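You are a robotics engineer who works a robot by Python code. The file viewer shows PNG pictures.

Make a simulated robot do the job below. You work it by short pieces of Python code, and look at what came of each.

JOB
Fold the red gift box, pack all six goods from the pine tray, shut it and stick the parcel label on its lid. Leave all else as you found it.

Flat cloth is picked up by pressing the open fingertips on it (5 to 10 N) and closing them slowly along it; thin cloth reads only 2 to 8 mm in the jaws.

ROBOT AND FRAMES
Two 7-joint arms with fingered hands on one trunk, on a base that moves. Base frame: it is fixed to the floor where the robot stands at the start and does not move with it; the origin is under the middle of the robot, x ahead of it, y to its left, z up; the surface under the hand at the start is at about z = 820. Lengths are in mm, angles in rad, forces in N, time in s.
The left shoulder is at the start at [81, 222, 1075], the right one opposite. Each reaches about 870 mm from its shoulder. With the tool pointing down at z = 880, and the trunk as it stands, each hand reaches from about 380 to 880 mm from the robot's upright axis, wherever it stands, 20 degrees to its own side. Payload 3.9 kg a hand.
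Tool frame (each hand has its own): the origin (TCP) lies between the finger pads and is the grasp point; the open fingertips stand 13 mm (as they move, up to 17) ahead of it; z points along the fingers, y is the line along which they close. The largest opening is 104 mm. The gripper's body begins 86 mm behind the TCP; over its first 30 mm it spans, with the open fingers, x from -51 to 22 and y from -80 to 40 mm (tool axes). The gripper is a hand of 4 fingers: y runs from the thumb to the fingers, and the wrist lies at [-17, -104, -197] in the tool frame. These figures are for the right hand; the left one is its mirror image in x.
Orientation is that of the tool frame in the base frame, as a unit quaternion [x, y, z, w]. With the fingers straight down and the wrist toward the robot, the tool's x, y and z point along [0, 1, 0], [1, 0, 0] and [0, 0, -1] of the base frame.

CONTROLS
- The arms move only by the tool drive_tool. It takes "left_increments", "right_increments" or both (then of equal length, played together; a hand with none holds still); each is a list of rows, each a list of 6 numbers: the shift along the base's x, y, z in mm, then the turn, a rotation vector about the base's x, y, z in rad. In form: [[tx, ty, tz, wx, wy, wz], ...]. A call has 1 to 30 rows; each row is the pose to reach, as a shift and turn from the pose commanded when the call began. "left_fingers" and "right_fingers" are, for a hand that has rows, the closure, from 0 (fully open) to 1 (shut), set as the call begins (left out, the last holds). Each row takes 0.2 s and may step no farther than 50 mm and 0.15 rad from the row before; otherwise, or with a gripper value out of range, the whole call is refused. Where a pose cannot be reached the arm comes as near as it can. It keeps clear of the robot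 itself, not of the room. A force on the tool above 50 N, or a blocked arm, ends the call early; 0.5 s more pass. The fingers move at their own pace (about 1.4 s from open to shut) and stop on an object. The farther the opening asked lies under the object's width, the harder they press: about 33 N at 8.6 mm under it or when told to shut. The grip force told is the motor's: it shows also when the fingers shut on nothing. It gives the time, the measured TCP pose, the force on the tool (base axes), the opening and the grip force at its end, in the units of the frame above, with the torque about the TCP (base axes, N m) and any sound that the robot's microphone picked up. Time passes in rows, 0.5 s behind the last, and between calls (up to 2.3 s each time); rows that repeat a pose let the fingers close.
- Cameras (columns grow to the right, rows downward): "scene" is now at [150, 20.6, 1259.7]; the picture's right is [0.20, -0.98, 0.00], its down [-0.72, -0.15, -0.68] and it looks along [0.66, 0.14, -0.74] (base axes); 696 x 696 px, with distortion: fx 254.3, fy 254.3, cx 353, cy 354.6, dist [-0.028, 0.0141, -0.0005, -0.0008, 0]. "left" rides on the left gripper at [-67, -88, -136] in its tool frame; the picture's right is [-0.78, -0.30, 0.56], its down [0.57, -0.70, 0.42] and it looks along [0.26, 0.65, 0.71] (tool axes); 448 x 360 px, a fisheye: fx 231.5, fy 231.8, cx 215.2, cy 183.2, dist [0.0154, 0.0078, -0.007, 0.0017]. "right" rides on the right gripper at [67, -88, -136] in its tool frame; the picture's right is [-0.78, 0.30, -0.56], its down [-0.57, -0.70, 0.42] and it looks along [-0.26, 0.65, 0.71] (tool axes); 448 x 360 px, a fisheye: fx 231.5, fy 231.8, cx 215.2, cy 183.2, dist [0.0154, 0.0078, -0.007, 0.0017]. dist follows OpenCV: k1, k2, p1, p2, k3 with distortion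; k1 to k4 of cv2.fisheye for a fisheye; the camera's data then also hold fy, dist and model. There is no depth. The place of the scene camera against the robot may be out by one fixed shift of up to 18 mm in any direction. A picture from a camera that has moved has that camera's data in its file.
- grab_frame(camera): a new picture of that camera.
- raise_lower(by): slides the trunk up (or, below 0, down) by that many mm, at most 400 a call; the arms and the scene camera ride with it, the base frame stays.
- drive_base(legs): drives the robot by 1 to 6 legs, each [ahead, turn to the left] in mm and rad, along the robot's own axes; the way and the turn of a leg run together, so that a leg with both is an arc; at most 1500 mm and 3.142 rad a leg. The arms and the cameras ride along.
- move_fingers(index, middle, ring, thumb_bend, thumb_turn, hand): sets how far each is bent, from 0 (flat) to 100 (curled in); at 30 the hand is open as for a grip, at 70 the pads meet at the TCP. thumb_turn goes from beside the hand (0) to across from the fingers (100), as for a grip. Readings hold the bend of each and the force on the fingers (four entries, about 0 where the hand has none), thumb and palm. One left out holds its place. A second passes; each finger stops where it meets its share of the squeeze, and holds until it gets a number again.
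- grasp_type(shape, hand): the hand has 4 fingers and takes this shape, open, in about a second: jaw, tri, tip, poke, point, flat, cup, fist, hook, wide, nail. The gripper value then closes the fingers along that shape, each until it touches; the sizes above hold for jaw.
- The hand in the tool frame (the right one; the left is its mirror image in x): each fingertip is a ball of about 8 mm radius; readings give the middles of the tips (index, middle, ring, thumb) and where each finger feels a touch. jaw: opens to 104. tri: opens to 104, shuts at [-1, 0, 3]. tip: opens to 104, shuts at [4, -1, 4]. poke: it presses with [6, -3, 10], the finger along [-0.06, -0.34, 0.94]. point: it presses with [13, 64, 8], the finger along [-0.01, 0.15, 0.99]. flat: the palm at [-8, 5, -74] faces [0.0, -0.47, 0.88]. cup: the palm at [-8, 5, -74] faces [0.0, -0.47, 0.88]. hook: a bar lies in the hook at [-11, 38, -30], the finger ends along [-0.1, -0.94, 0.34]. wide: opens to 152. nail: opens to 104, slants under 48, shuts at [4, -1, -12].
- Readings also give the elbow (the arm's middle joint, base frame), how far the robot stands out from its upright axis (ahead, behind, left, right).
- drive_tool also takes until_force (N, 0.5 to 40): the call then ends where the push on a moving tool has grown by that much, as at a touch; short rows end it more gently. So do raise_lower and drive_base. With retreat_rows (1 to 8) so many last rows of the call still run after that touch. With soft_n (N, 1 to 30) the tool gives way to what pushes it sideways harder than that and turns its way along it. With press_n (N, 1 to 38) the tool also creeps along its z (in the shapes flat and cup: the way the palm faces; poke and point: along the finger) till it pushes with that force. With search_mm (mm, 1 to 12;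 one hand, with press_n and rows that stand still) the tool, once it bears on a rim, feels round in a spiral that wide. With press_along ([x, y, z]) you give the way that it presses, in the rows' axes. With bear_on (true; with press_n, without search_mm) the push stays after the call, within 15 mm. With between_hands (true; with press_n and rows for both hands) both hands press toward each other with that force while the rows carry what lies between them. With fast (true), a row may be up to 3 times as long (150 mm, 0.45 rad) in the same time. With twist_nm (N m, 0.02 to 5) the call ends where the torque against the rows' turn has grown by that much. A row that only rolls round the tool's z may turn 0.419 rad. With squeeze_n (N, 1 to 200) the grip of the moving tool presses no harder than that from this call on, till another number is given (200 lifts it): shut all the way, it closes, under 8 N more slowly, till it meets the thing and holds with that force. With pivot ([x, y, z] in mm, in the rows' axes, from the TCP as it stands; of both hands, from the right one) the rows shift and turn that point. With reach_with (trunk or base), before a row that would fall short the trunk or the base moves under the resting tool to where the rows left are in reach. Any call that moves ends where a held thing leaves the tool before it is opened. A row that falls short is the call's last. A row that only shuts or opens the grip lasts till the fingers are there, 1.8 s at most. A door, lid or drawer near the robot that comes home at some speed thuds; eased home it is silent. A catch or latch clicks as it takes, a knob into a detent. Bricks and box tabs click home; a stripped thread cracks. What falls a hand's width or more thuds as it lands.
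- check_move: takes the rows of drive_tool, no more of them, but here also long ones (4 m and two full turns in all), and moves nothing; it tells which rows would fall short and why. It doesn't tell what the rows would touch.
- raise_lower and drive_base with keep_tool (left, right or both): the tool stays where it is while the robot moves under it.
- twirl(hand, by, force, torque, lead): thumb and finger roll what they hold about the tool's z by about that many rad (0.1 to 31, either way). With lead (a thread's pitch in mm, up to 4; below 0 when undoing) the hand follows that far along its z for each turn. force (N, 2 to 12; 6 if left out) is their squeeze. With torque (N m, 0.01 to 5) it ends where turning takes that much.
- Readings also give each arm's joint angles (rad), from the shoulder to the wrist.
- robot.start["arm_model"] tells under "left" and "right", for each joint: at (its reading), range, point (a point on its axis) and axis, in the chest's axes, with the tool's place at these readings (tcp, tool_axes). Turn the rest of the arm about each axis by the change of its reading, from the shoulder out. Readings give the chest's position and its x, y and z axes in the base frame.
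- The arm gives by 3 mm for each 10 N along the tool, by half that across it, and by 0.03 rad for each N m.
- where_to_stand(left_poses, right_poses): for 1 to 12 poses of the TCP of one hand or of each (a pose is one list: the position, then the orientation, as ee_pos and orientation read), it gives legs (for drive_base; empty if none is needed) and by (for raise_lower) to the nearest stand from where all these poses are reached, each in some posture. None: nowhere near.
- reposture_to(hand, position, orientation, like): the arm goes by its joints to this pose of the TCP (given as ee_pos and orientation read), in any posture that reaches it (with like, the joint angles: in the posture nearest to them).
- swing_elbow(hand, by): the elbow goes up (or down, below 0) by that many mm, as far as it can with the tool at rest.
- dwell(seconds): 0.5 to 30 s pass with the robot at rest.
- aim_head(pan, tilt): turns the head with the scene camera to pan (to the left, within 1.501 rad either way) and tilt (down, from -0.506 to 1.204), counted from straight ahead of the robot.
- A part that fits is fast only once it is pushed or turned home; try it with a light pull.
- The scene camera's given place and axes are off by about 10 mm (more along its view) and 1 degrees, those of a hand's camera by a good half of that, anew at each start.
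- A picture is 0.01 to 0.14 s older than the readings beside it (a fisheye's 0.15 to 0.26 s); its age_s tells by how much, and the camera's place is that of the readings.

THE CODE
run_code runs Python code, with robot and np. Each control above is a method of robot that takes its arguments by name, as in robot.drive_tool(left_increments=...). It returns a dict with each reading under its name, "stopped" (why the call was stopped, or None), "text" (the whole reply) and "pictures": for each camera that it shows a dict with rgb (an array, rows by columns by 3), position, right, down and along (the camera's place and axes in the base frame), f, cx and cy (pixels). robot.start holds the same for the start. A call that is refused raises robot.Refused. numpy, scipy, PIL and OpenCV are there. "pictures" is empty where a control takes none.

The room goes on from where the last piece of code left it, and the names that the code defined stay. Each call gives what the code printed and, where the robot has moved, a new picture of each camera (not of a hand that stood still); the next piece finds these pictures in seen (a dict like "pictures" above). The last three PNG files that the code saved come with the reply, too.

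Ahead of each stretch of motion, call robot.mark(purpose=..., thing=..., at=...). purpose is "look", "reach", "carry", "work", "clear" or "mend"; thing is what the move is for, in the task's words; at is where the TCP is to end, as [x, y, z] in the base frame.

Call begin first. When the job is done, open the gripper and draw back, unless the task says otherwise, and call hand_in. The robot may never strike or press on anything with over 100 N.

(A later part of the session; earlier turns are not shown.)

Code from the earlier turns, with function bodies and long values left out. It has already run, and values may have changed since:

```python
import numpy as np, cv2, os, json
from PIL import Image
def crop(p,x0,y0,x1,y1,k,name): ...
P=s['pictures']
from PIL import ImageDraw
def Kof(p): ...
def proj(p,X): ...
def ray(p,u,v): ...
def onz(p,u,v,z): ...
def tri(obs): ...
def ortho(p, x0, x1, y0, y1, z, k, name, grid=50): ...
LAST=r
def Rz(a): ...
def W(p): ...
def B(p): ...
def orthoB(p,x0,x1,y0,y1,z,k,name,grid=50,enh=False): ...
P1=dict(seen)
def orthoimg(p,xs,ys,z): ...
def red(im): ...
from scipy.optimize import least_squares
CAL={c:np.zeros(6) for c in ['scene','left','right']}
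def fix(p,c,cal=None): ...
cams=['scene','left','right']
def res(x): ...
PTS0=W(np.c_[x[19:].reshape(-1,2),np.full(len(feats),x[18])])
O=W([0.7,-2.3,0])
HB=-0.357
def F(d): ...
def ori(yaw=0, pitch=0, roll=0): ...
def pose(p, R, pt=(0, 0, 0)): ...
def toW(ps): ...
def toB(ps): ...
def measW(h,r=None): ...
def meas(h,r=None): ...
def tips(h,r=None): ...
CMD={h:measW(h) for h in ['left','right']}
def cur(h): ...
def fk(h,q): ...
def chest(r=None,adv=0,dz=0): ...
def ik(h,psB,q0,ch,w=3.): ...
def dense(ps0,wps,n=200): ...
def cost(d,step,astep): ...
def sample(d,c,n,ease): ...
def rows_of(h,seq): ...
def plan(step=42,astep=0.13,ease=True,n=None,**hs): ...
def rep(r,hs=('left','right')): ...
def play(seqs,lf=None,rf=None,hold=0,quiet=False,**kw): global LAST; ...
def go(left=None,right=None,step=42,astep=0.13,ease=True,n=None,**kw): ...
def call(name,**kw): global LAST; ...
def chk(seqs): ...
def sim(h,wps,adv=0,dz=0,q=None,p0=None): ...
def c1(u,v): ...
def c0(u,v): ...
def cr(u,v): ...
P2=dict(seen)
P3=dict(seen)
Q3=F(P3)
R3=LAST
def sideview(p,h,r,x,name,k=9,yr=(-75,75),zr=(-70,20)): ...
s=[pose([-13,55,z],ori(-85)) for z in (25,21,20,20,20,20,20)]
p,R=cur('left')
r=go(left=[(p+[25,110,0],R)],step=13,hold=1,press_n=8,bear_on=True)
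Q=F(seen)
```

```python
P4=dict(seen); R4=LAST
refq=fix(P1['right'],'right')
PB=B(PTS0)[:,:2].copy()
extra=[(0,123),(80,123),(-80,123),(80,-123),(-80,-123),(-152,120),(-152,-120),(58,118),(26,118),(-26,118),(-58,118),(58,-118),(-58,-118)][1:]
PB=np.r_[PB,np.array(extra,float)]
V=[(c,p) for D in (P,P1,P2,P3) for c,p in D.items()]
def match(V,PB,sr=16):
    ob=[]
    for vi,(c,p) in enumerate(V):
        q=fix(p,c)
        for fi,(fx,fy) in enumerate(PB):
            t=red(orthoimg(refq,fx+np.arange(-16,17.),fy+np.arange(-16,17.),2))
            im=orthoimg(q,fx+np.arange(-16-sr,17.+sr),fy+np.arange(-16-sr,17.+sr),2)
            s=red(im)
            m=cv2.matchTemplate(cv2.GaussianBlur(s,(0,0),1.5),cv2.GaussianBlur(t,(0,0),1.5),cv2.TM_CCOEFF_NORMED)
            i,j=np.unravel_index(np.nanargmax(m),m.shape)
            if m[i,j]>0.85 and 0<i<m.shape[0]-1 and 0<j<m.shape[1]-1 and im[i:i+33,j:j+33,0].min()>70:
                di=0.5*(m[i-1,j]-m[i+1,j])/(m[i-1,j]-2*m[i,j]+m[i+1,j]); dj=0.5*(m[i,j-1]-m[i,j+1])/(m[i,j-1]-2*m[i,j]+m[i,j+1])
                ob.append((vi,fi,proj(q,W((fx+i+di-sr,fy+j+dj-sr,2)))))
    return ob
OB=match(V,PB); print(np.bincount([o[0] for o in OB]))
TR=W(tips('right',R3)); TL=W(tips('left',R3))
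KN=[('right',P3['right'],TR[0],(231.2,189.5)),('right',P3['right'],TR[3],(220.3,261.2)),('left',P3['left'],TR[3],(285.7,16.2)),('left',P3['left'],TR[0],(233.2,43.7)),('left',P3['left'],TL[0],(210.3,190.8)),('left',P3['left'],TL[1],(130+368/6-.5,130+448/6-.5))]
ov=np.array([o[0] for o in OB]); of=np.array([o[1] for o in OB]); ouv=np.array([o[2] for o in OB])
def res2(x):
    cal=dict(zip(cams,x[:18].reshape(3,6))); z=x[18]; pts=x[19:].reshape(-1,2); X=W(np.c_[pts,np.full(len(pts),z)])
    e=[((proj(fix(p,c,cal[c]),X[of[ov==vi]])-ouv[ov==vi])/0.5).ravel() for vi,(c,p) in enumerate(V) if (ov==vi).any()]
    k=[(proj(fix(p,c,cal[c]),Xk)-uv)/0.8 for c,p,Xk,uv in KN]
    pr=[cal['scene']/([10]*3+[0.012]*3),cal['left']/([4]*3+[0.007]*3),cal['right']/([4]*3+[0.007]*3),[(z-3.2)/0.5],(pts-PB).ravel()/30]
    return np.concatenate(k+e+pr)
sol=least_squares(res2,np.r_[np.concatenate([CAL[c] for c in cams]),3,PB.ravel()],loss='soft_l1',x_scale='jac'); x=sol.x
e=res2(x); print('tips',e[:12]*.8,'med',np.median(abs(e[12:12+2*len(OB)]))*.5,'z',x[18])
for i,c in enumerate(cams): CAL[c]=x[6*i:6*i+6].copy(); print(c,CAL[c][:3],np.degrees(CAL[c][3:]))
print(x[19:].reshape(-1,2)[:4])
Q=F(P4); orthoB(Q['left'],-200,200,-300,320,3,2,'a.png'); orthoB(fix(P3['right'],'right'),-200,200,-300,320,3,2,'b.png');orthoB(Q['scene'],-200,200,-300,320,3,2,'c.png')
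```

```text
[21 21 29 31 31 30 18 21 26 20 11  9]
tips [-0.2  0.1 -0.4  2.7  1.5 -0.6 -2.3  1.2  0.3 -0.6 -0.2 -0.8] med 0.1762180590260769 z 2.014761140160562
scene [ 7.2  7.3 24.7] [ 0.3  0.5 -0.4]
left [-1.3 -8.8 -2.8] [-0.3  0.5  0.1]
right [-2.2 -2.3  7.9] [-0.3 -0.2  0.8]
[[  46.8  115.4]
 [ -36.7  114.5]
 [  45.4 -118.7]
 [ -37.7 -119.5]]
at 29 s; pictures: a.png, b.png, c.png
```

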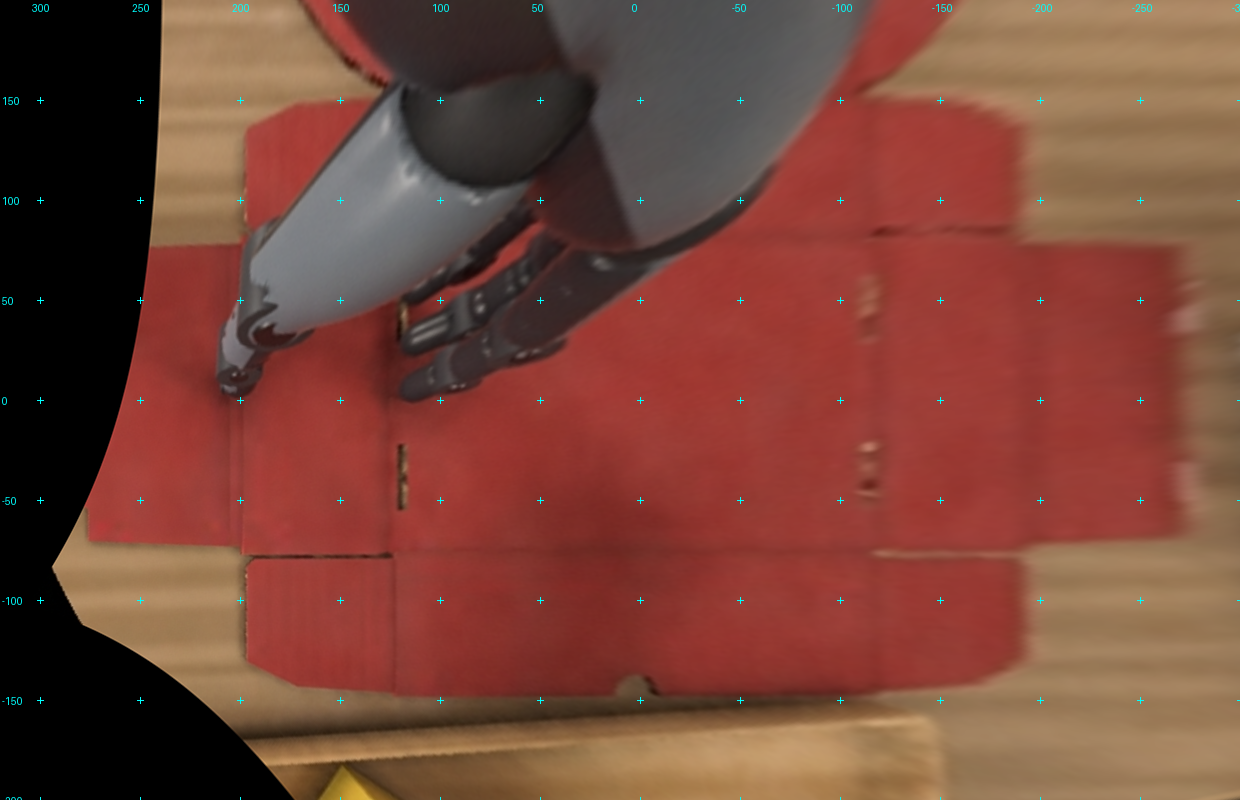

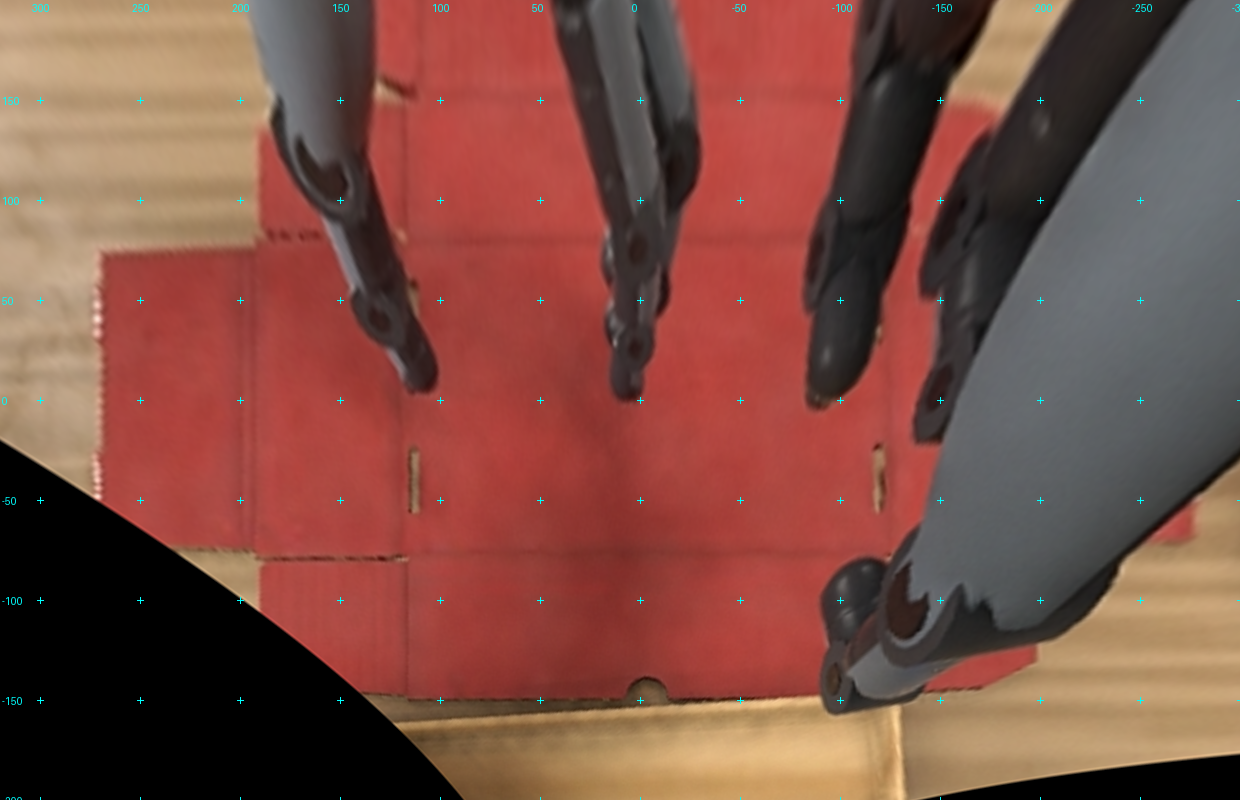

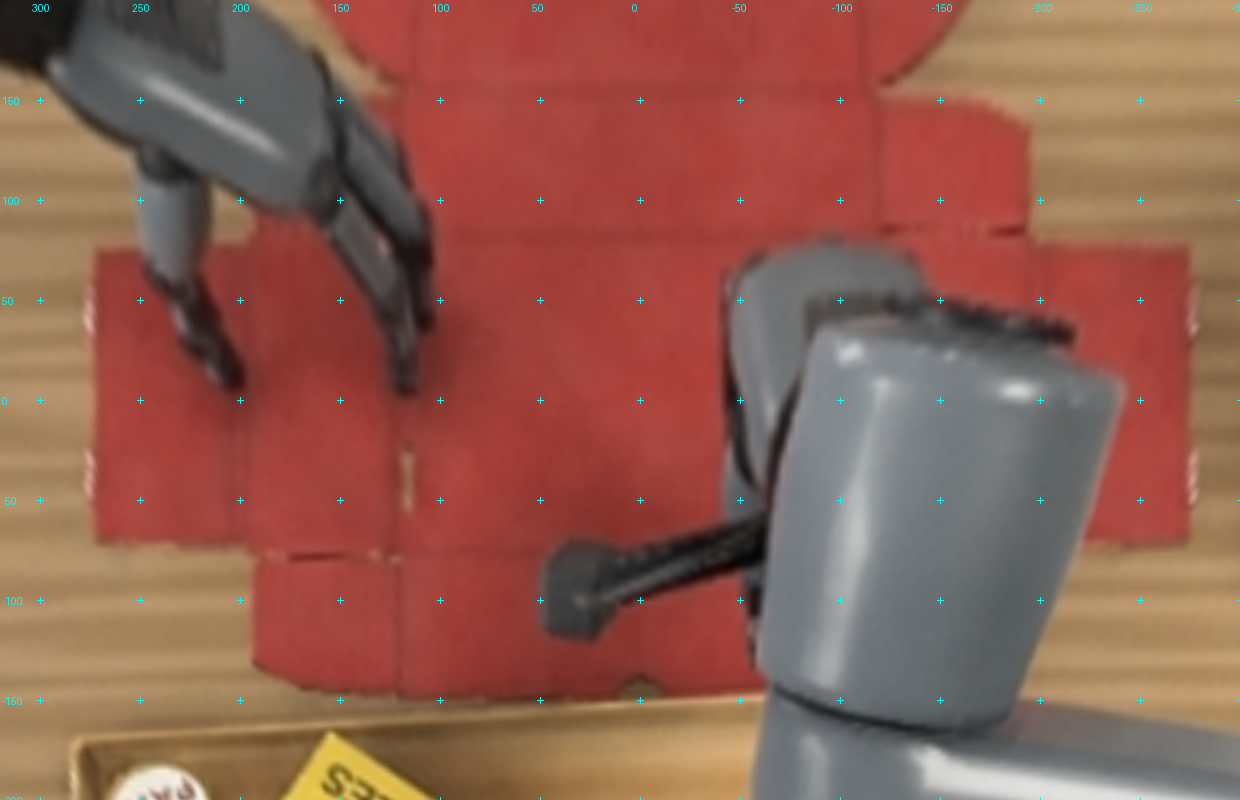

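```python
robot.mark(purpose="mend",thing="red gift box",at=W([-8,62,0]).tolist())
r=call('grasp_type',shape='wide',hand='left'); CMD['left']=measW('left'); print(r['left_fingertips'],tips('left'))
```

```text
[[-14.5, 80.6, -13.2], [10.7, 80.7, -10.8], [36.9, 78.5, -12.9], [0.0, -83.1, -13.0]] [[  3.2  81.2  24.4]
 [ 28.3  83.2  22. ]
 [ 54.2  87.7  24.1]
 [  3.6 245.5  24.2]]
at 30 s; pictures: scene, left
```

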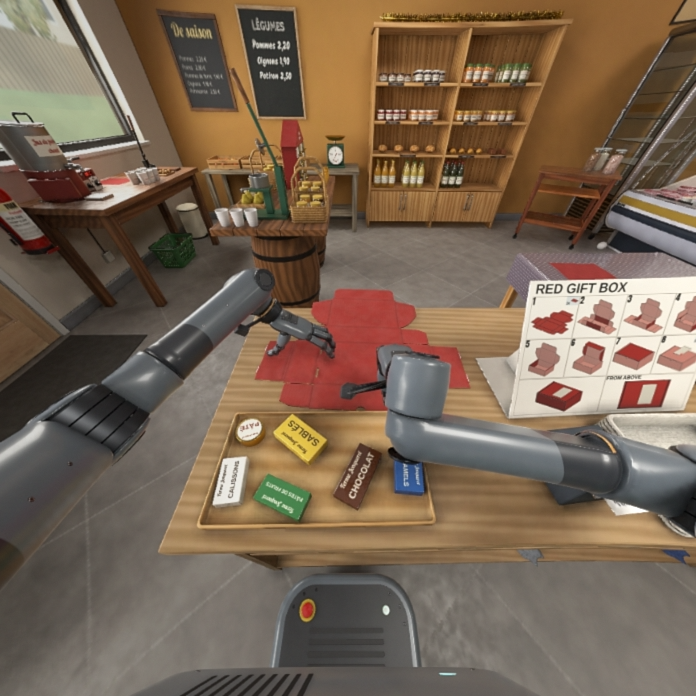

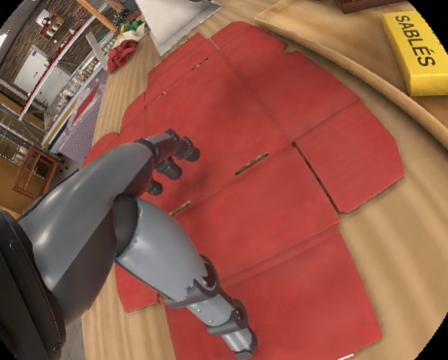

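```python
Rl=ori(-87,-1)
r=go(left=[pose([-4,85,10],Rl),pose([-8,62,3],Rl)],step=30,quiet=True)
robot.mark(purpose="work",thing="red gift box",at=W([17,172,-2]).tolist())
s=[pose([-8,62,0],Rl)]*4+[pose(np.array([-8,62,0])+np.array([25,110,0])*t,Rl) for t in (0.05,0.14,0.26,0.38,0.5,0.62,0.74,0.86,0.95,1,1)]
r=play({'left':s},press_n=11,bear_on=True); print(tips('left'))
```

```text
left_still pressing with 11
   left_touch [None, [9.7, 87.9, -5.8], None, [0.6, -84.0, -6.7]]
   left joints allow a turn about the tool's z of [0.349, -3.316]
t=34.8 left: tcp [ 17.7 168.2  -3.4] dev [0. 0. 0.] F [-0.1 -3.8 10.4] w 151.9 ff [0.0, 8.6, 0.0, 0.1, 2.1, 0.1] elb [-319.9  329.1  214.3]
[[  6.5  86.3  11.8]
 [ 32.5  86.   11. ]
 [ 58.1  87.1  14.1]
 [ 13.  252.1  10.1]]
at 35 s; pictures: scene, left
```

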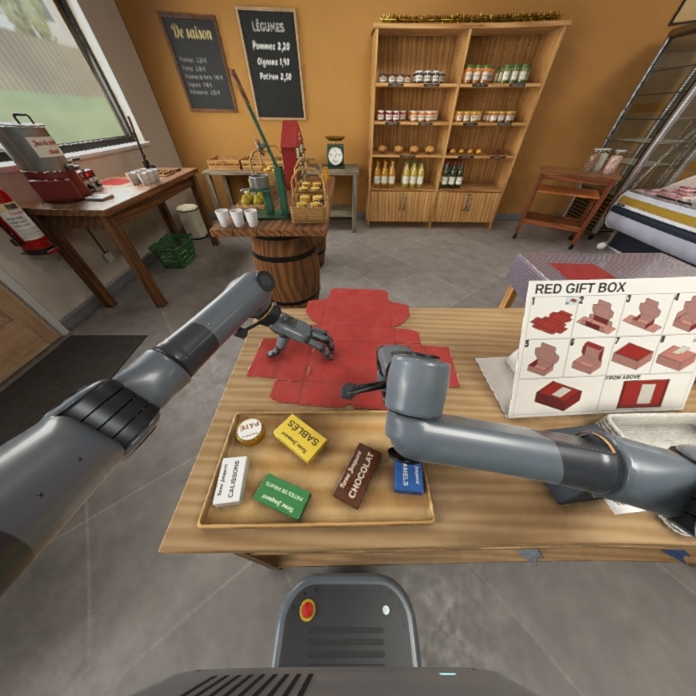

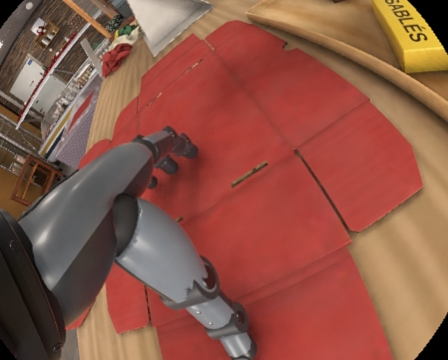

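```python
P5=dict(seen); Q=F(P5)
orthoB(Q['left'],-230,200,-300,330,3,2,'a.png'); orthoB(Q['scene'],-260,400,-330,380,3,1.7,'b.png')
g=robot.grab_frame(camera='right'); PR=g['pictures']['right']; orthoB(fix(PR,'right'),-230,200,-300,330,3,2,'c.png')
```

```text
at 35 s; pictures: a.png, b.png, c.png
```

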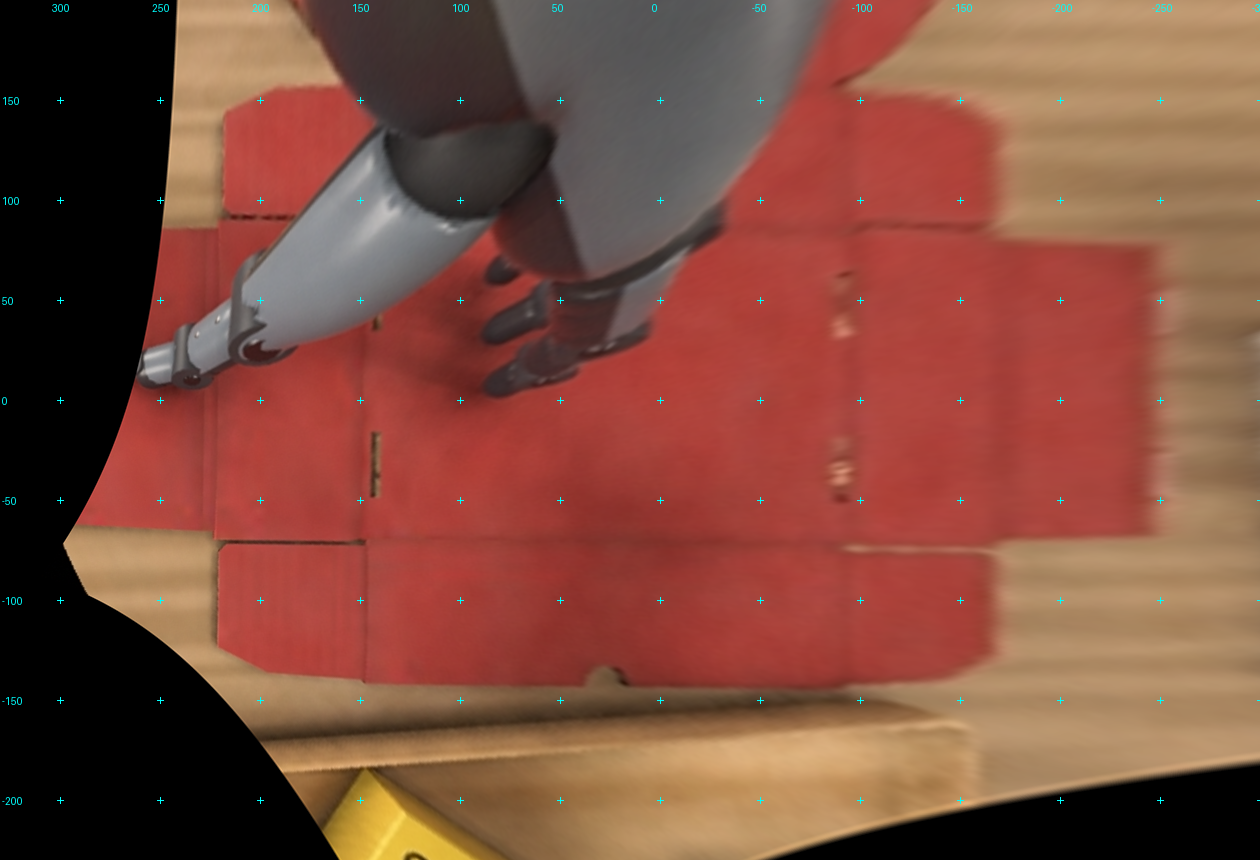

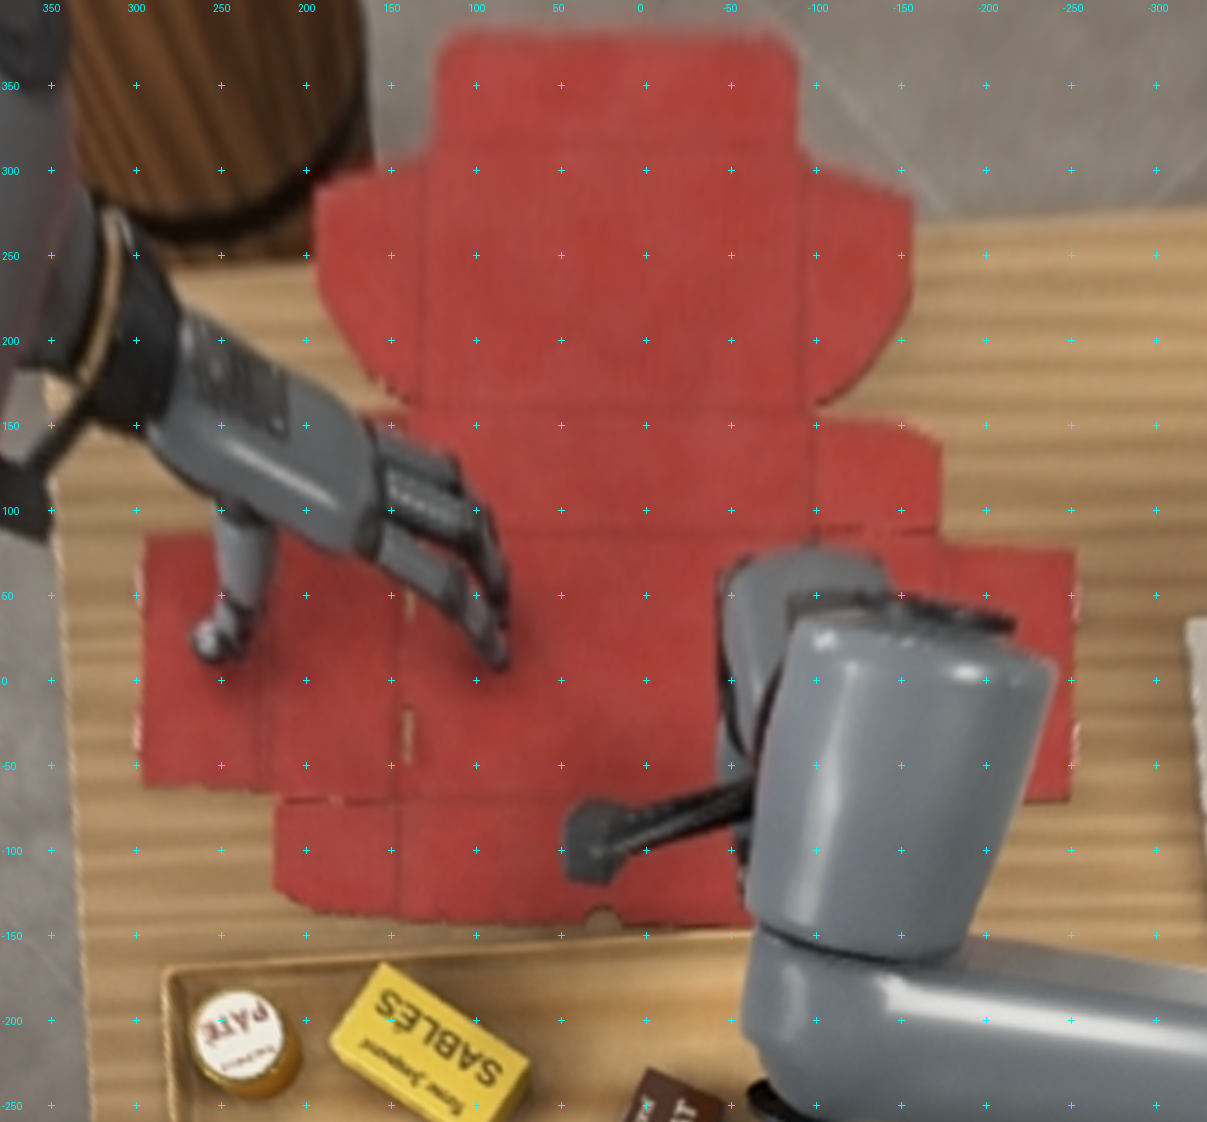

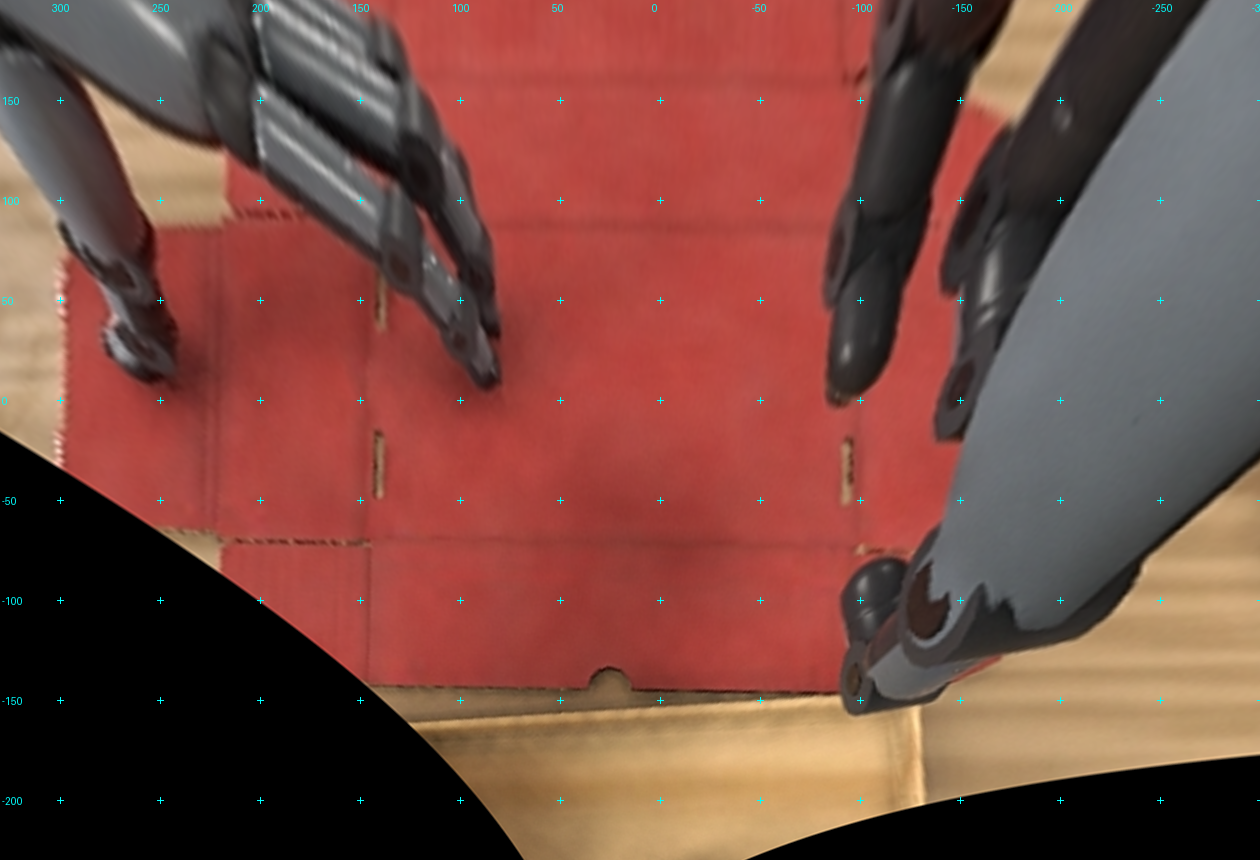

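```python
NT=np.array([1.1,-23.5,-3.0])   # right thumb nail tip in the tool frame
Rr_=ori(15,8)
robot.mark(purpose="reach",thing="red gift box",at=W(pose([-153,-141,0],Rr_,NT)[0]).tolist())
wp=[pose([-153,-135,55],Rr_,NT),pose([-153,-141,32],Rr_,NT),pose([-153,-141,9],Rr_,NT)]
sim('right',wp)
r=go(right=wp,step=30,quiet=True)
r=play({'right':[pose([-153,-141,z],Rr_,NT) for z in (6,5,5,5,5)]},press_n=2.5,press_along=[0,0,-1])
p,R=meas('right'); print('nail',p+R@NT); print(r['right_fingertips'],r['left_ft_force'])
```

```text
right [-129.8 -129.9   55.3] err 0.0/0.0 q [0.48, 1.31, -0.98, 2.37, 0.31, -1.0, 1.24] elb [-439.3 -472.1  272.2] wr [-251.8 -179.9  235.4]
right [-129.8 -135.9   32.3] err 0.0/0.0 q [0.44, 1.29, -1.0, 2.33, 0.24, -0.96, 1.25] elb [-445.1 -471.8  263.4] wr [-251.8 -186.   212.4]
right [-129.8 -135.9    9.3] err 0.0/0.0 q [0.41, 1.25, -1.02, 2.28, 0.18, -0.93, 1.26] elb [-447.2 -468.   249.9] wr [-251.8 -186.   189.4]
   left_mean force [-1.84, -1.44, 10.84]
   left_still pressing with 11
   left_touch [None, [9.3, 87.8, -5.8], None, [-0.2, -84.0, -7.2]]
   right_mean force [-0.02, 0.16, -0.18]
   right joints allow a turn about the tool's z of [1.745, -0.873]
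t=38.6 right: tcp [-129.1 -136.7    2.3] dev [0. 0. 0.] F [-0.5 -0.1  0.4] w 39.7 ff [0.0, 0.0, 0.0, 0.0, 0.0, 0.0] elb [-448.1 -466.4  243.5]
nail [-152.2 -141.9    1.9]
[[9.9, 26.9, -12.1], [-11.0, -4.5, -45.7], [-29.8, -7.7, -53.9], [1.1, -29.0, -12.7]] [-1.9, -1.3, 10.3]
at 39 s; pictures: scene, right
```

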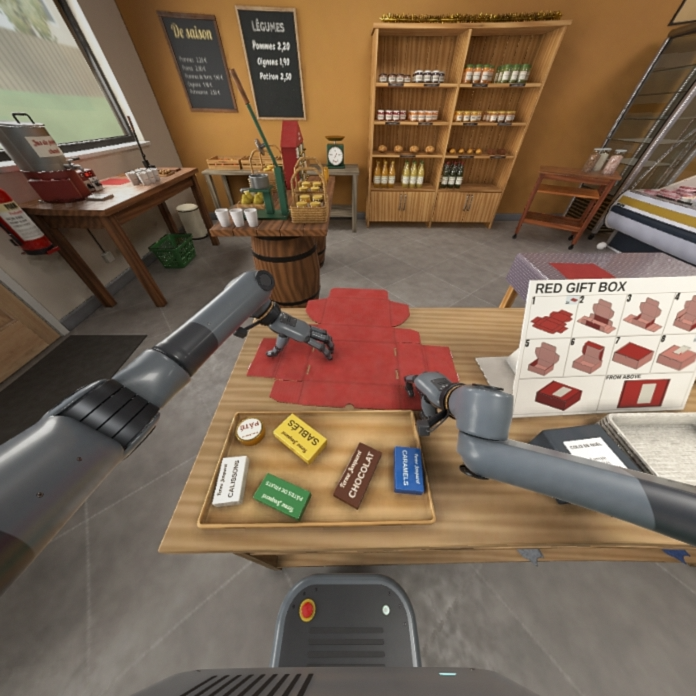

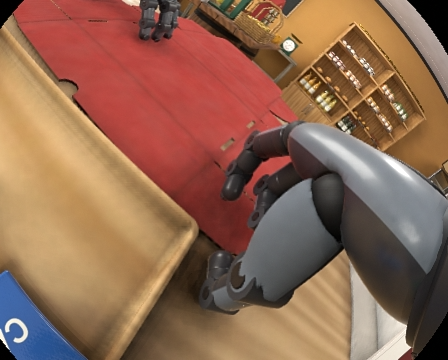

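```python
p,R=cur('right'); R=Rr_
robot.mark(purpose="work",thing="front wall of the red gift box",at=W(p+[40,10,0]).tolist())
s=[(p+[0,0,-1.5],R)]*3+[(p+[0,0,-1.5]+np.array([40,10,0])*t,R) for t in np.linspace(0.1,1,9)]+[(p+[40,10,-1.5],R)]
r=play({'right':s},press_n=2.5,press_along=[0,0,-1])
p,R=meas('right'); print('nail',p+R@NT); print(r['right_fingertips'],r['left_ft_force'])
def snap(*cs):
    d={c:fix(robot.grab_frame(camera=c)['pictures'][c],c) for c in (cs or ('scene','left','right'))}; return d
Q=snap(); crop(Q['right'],130,150,300,330,6,'a.png'); crop(Q['left'],150,0,330,110,7,'b.png'); orthoB(Q['scene'],-260,400,-330,380,3,1.7,'c.png')
```

```text
left_still pressing with 11
   left_touch [None, [9.5, 88.3, -5.8], None, [-0.4, -83.8, -7.1]]
   right_touch [None, None, None, [-2.1, -25.1, -4.7]]
   right joints allow a turn about the tool's z of [1.396, -0.698]
t=41.7 right: tcp [ -90.8 -126.9   -1. ] dev [0. 0. 0.] F [-5.6 -2.7  1.3] w 39.4 ff [0.0, 0.1, 0.0, 0.0, 6.6, 0.0] elb [-420.3 -448.   233. ]
nail [-113.9 -132.1   -1.1]
[[9.9, 26.9, -12.1], [-11.0, -4.5, -45.7], [-29.8, -7.7, -53.9], [-0.3, -29.3, -12.2]] [2.4, 0.5, 11.4]
at 42 s; pictures: scene, right, a.png, b.png, c.png
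```

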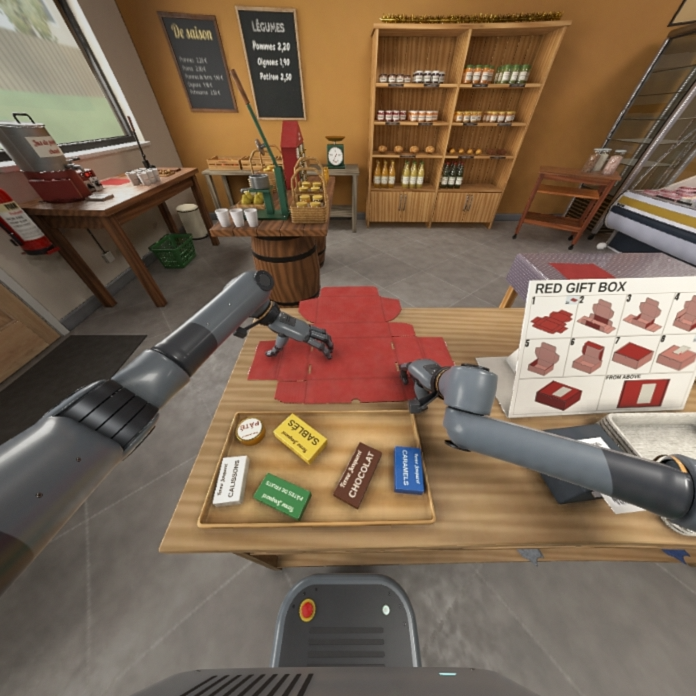

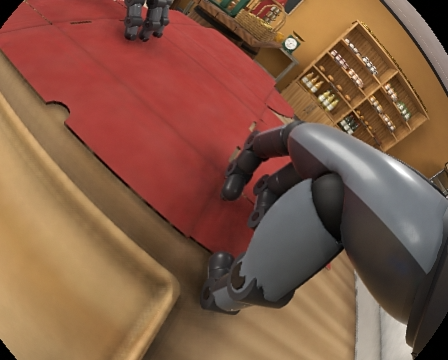

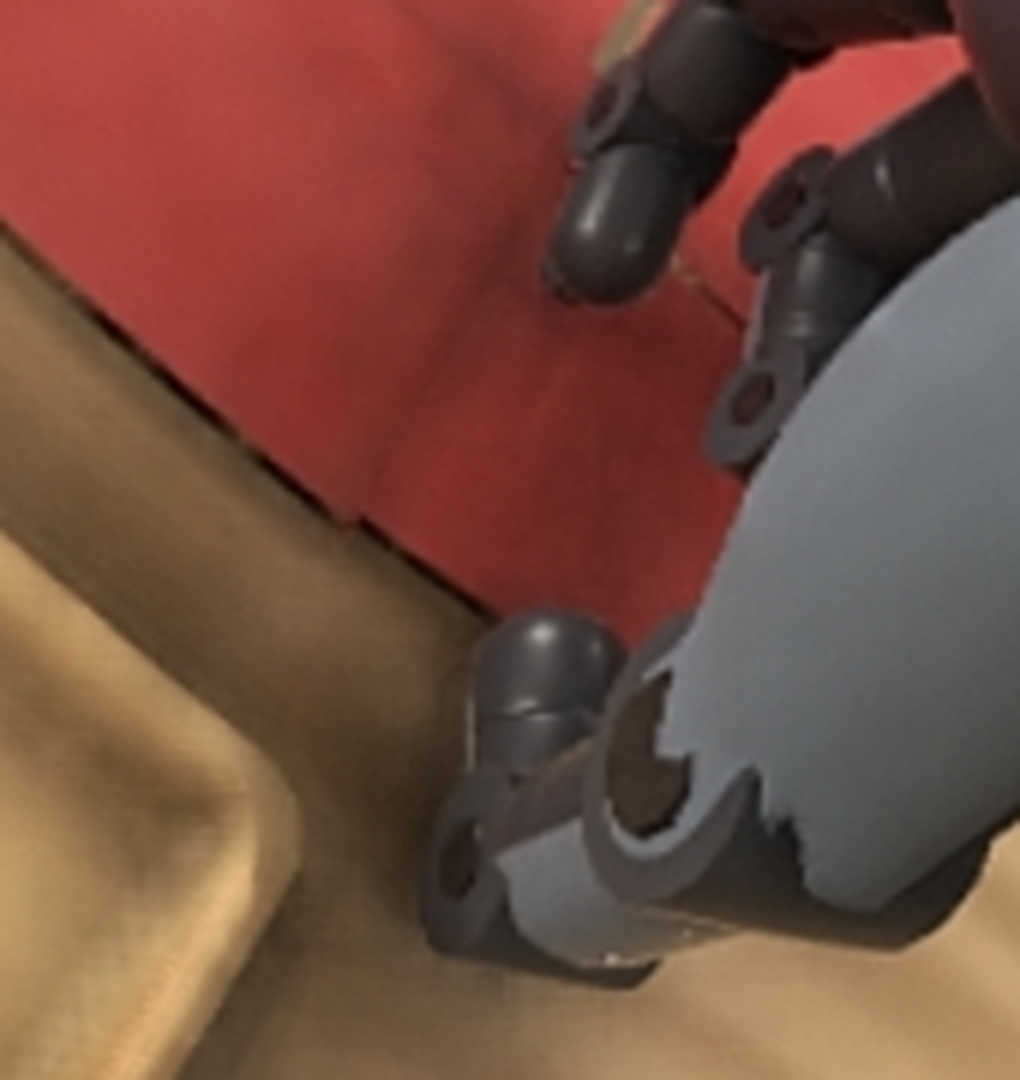

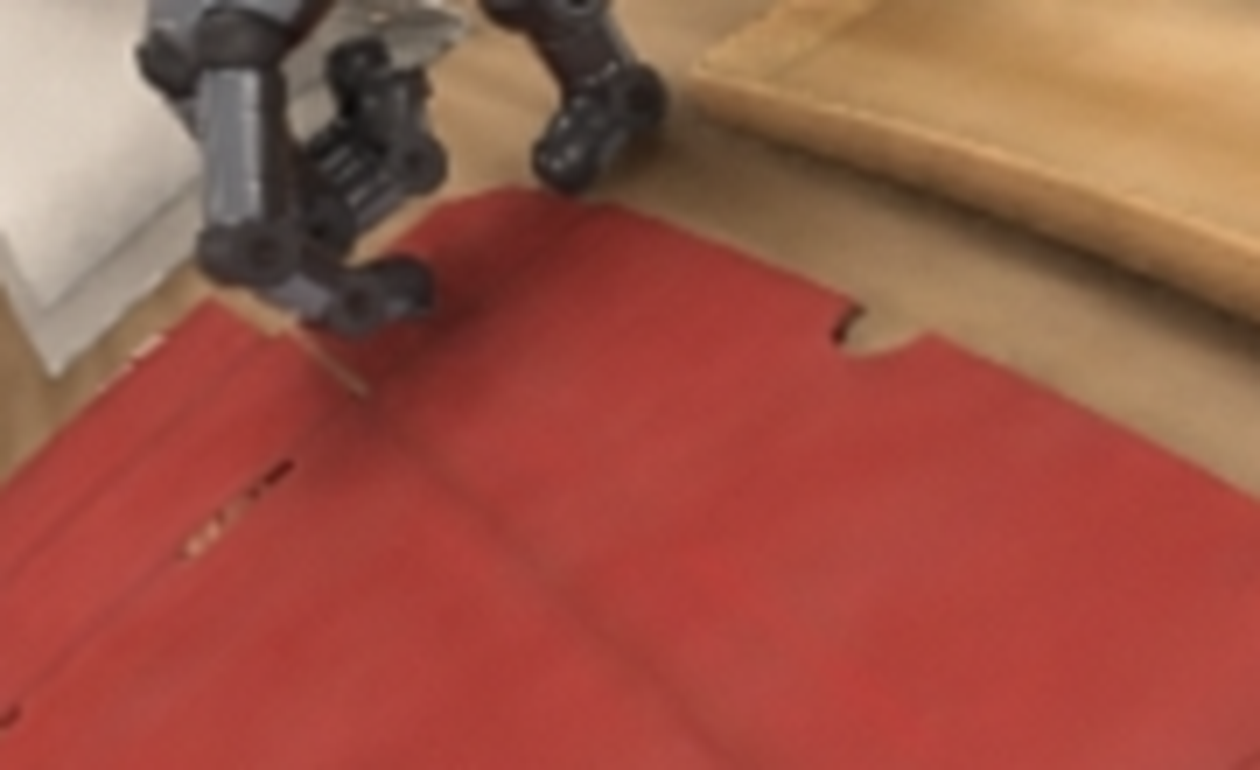

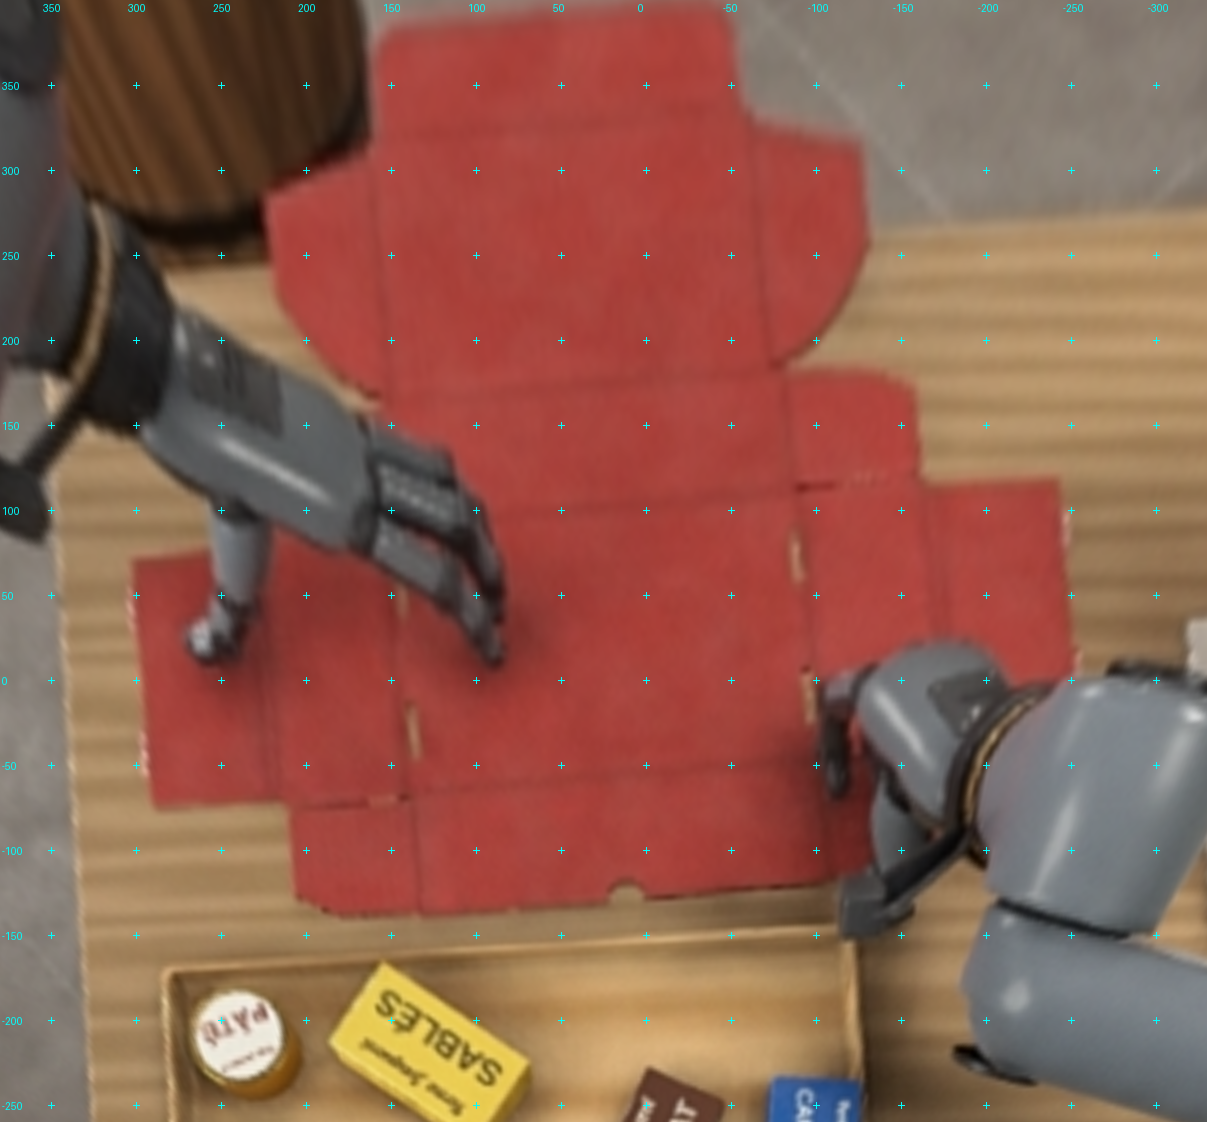

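```python
O0,HB0=O.copy(),HB
def W0(p): return np.asarray(p,float)@Rz(HB0).T+O0
def B0(p): return (np.asarray(p,float)-O0)@Rz(HB0)
def setbox(cx,cy,dth):
    global O,HB
    O=W([cx,cy,0]); HB=HB+np.radians(dth); print('box now',B0(O),np.degrees(HB-HB0))
setbox(21.5,24.5,5.1)
p,R=cur('right'); n0=p+R@NT; print(n0)
s=[pose(n0+[0,y,0.3],R,NT) for y in (5,10,13)]
for th in (2,5,9,13,17,21,25,28):
    t=np.radians(th); s.append(pose(n0+[69*(1-np.cos(t))+2.5*min(1,th/15),14,69*np.sin(t)],R,NT))
r=play({'right':s},hold=2)
p,R=meas('right'); print('nail',p+R@NT)
Q=snap(); crop(Q['right'],130,150,300,330,6,'a.png'); crop(Q['left'],150,0,330,110,7,'b.png')
```

```text
box now [21.5 24.5  0. ] 5.1000000000000005
[-148.8 -143.9   -1.1]
   left_mean force [1.88, 0.87, 11.79]
   left_still pressing with 11
   left_touch [None, [9.3, 89.3, -6.1], None, [0.2, -83.4, -7.2]]
   right_mean force [-0.01, 0.19, -0.28]
   right joints allow a turn about the tool's z of [1.222, -4.014]
t=45.2 right: tcp [-113.4 -125.9   30.7] dev [ 1.3  1.  -0.7] F [ 1.  -0.8 -0.2] w 39.5 ff [0.0, 0.0, 0.0, 0.1, 0.0, 0.0] elb [-468.3 -430.1  237.1]
nail [-136.9 -128.9   30.5]
at 45 s; pictures: scene, right, a.png, b.png
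```

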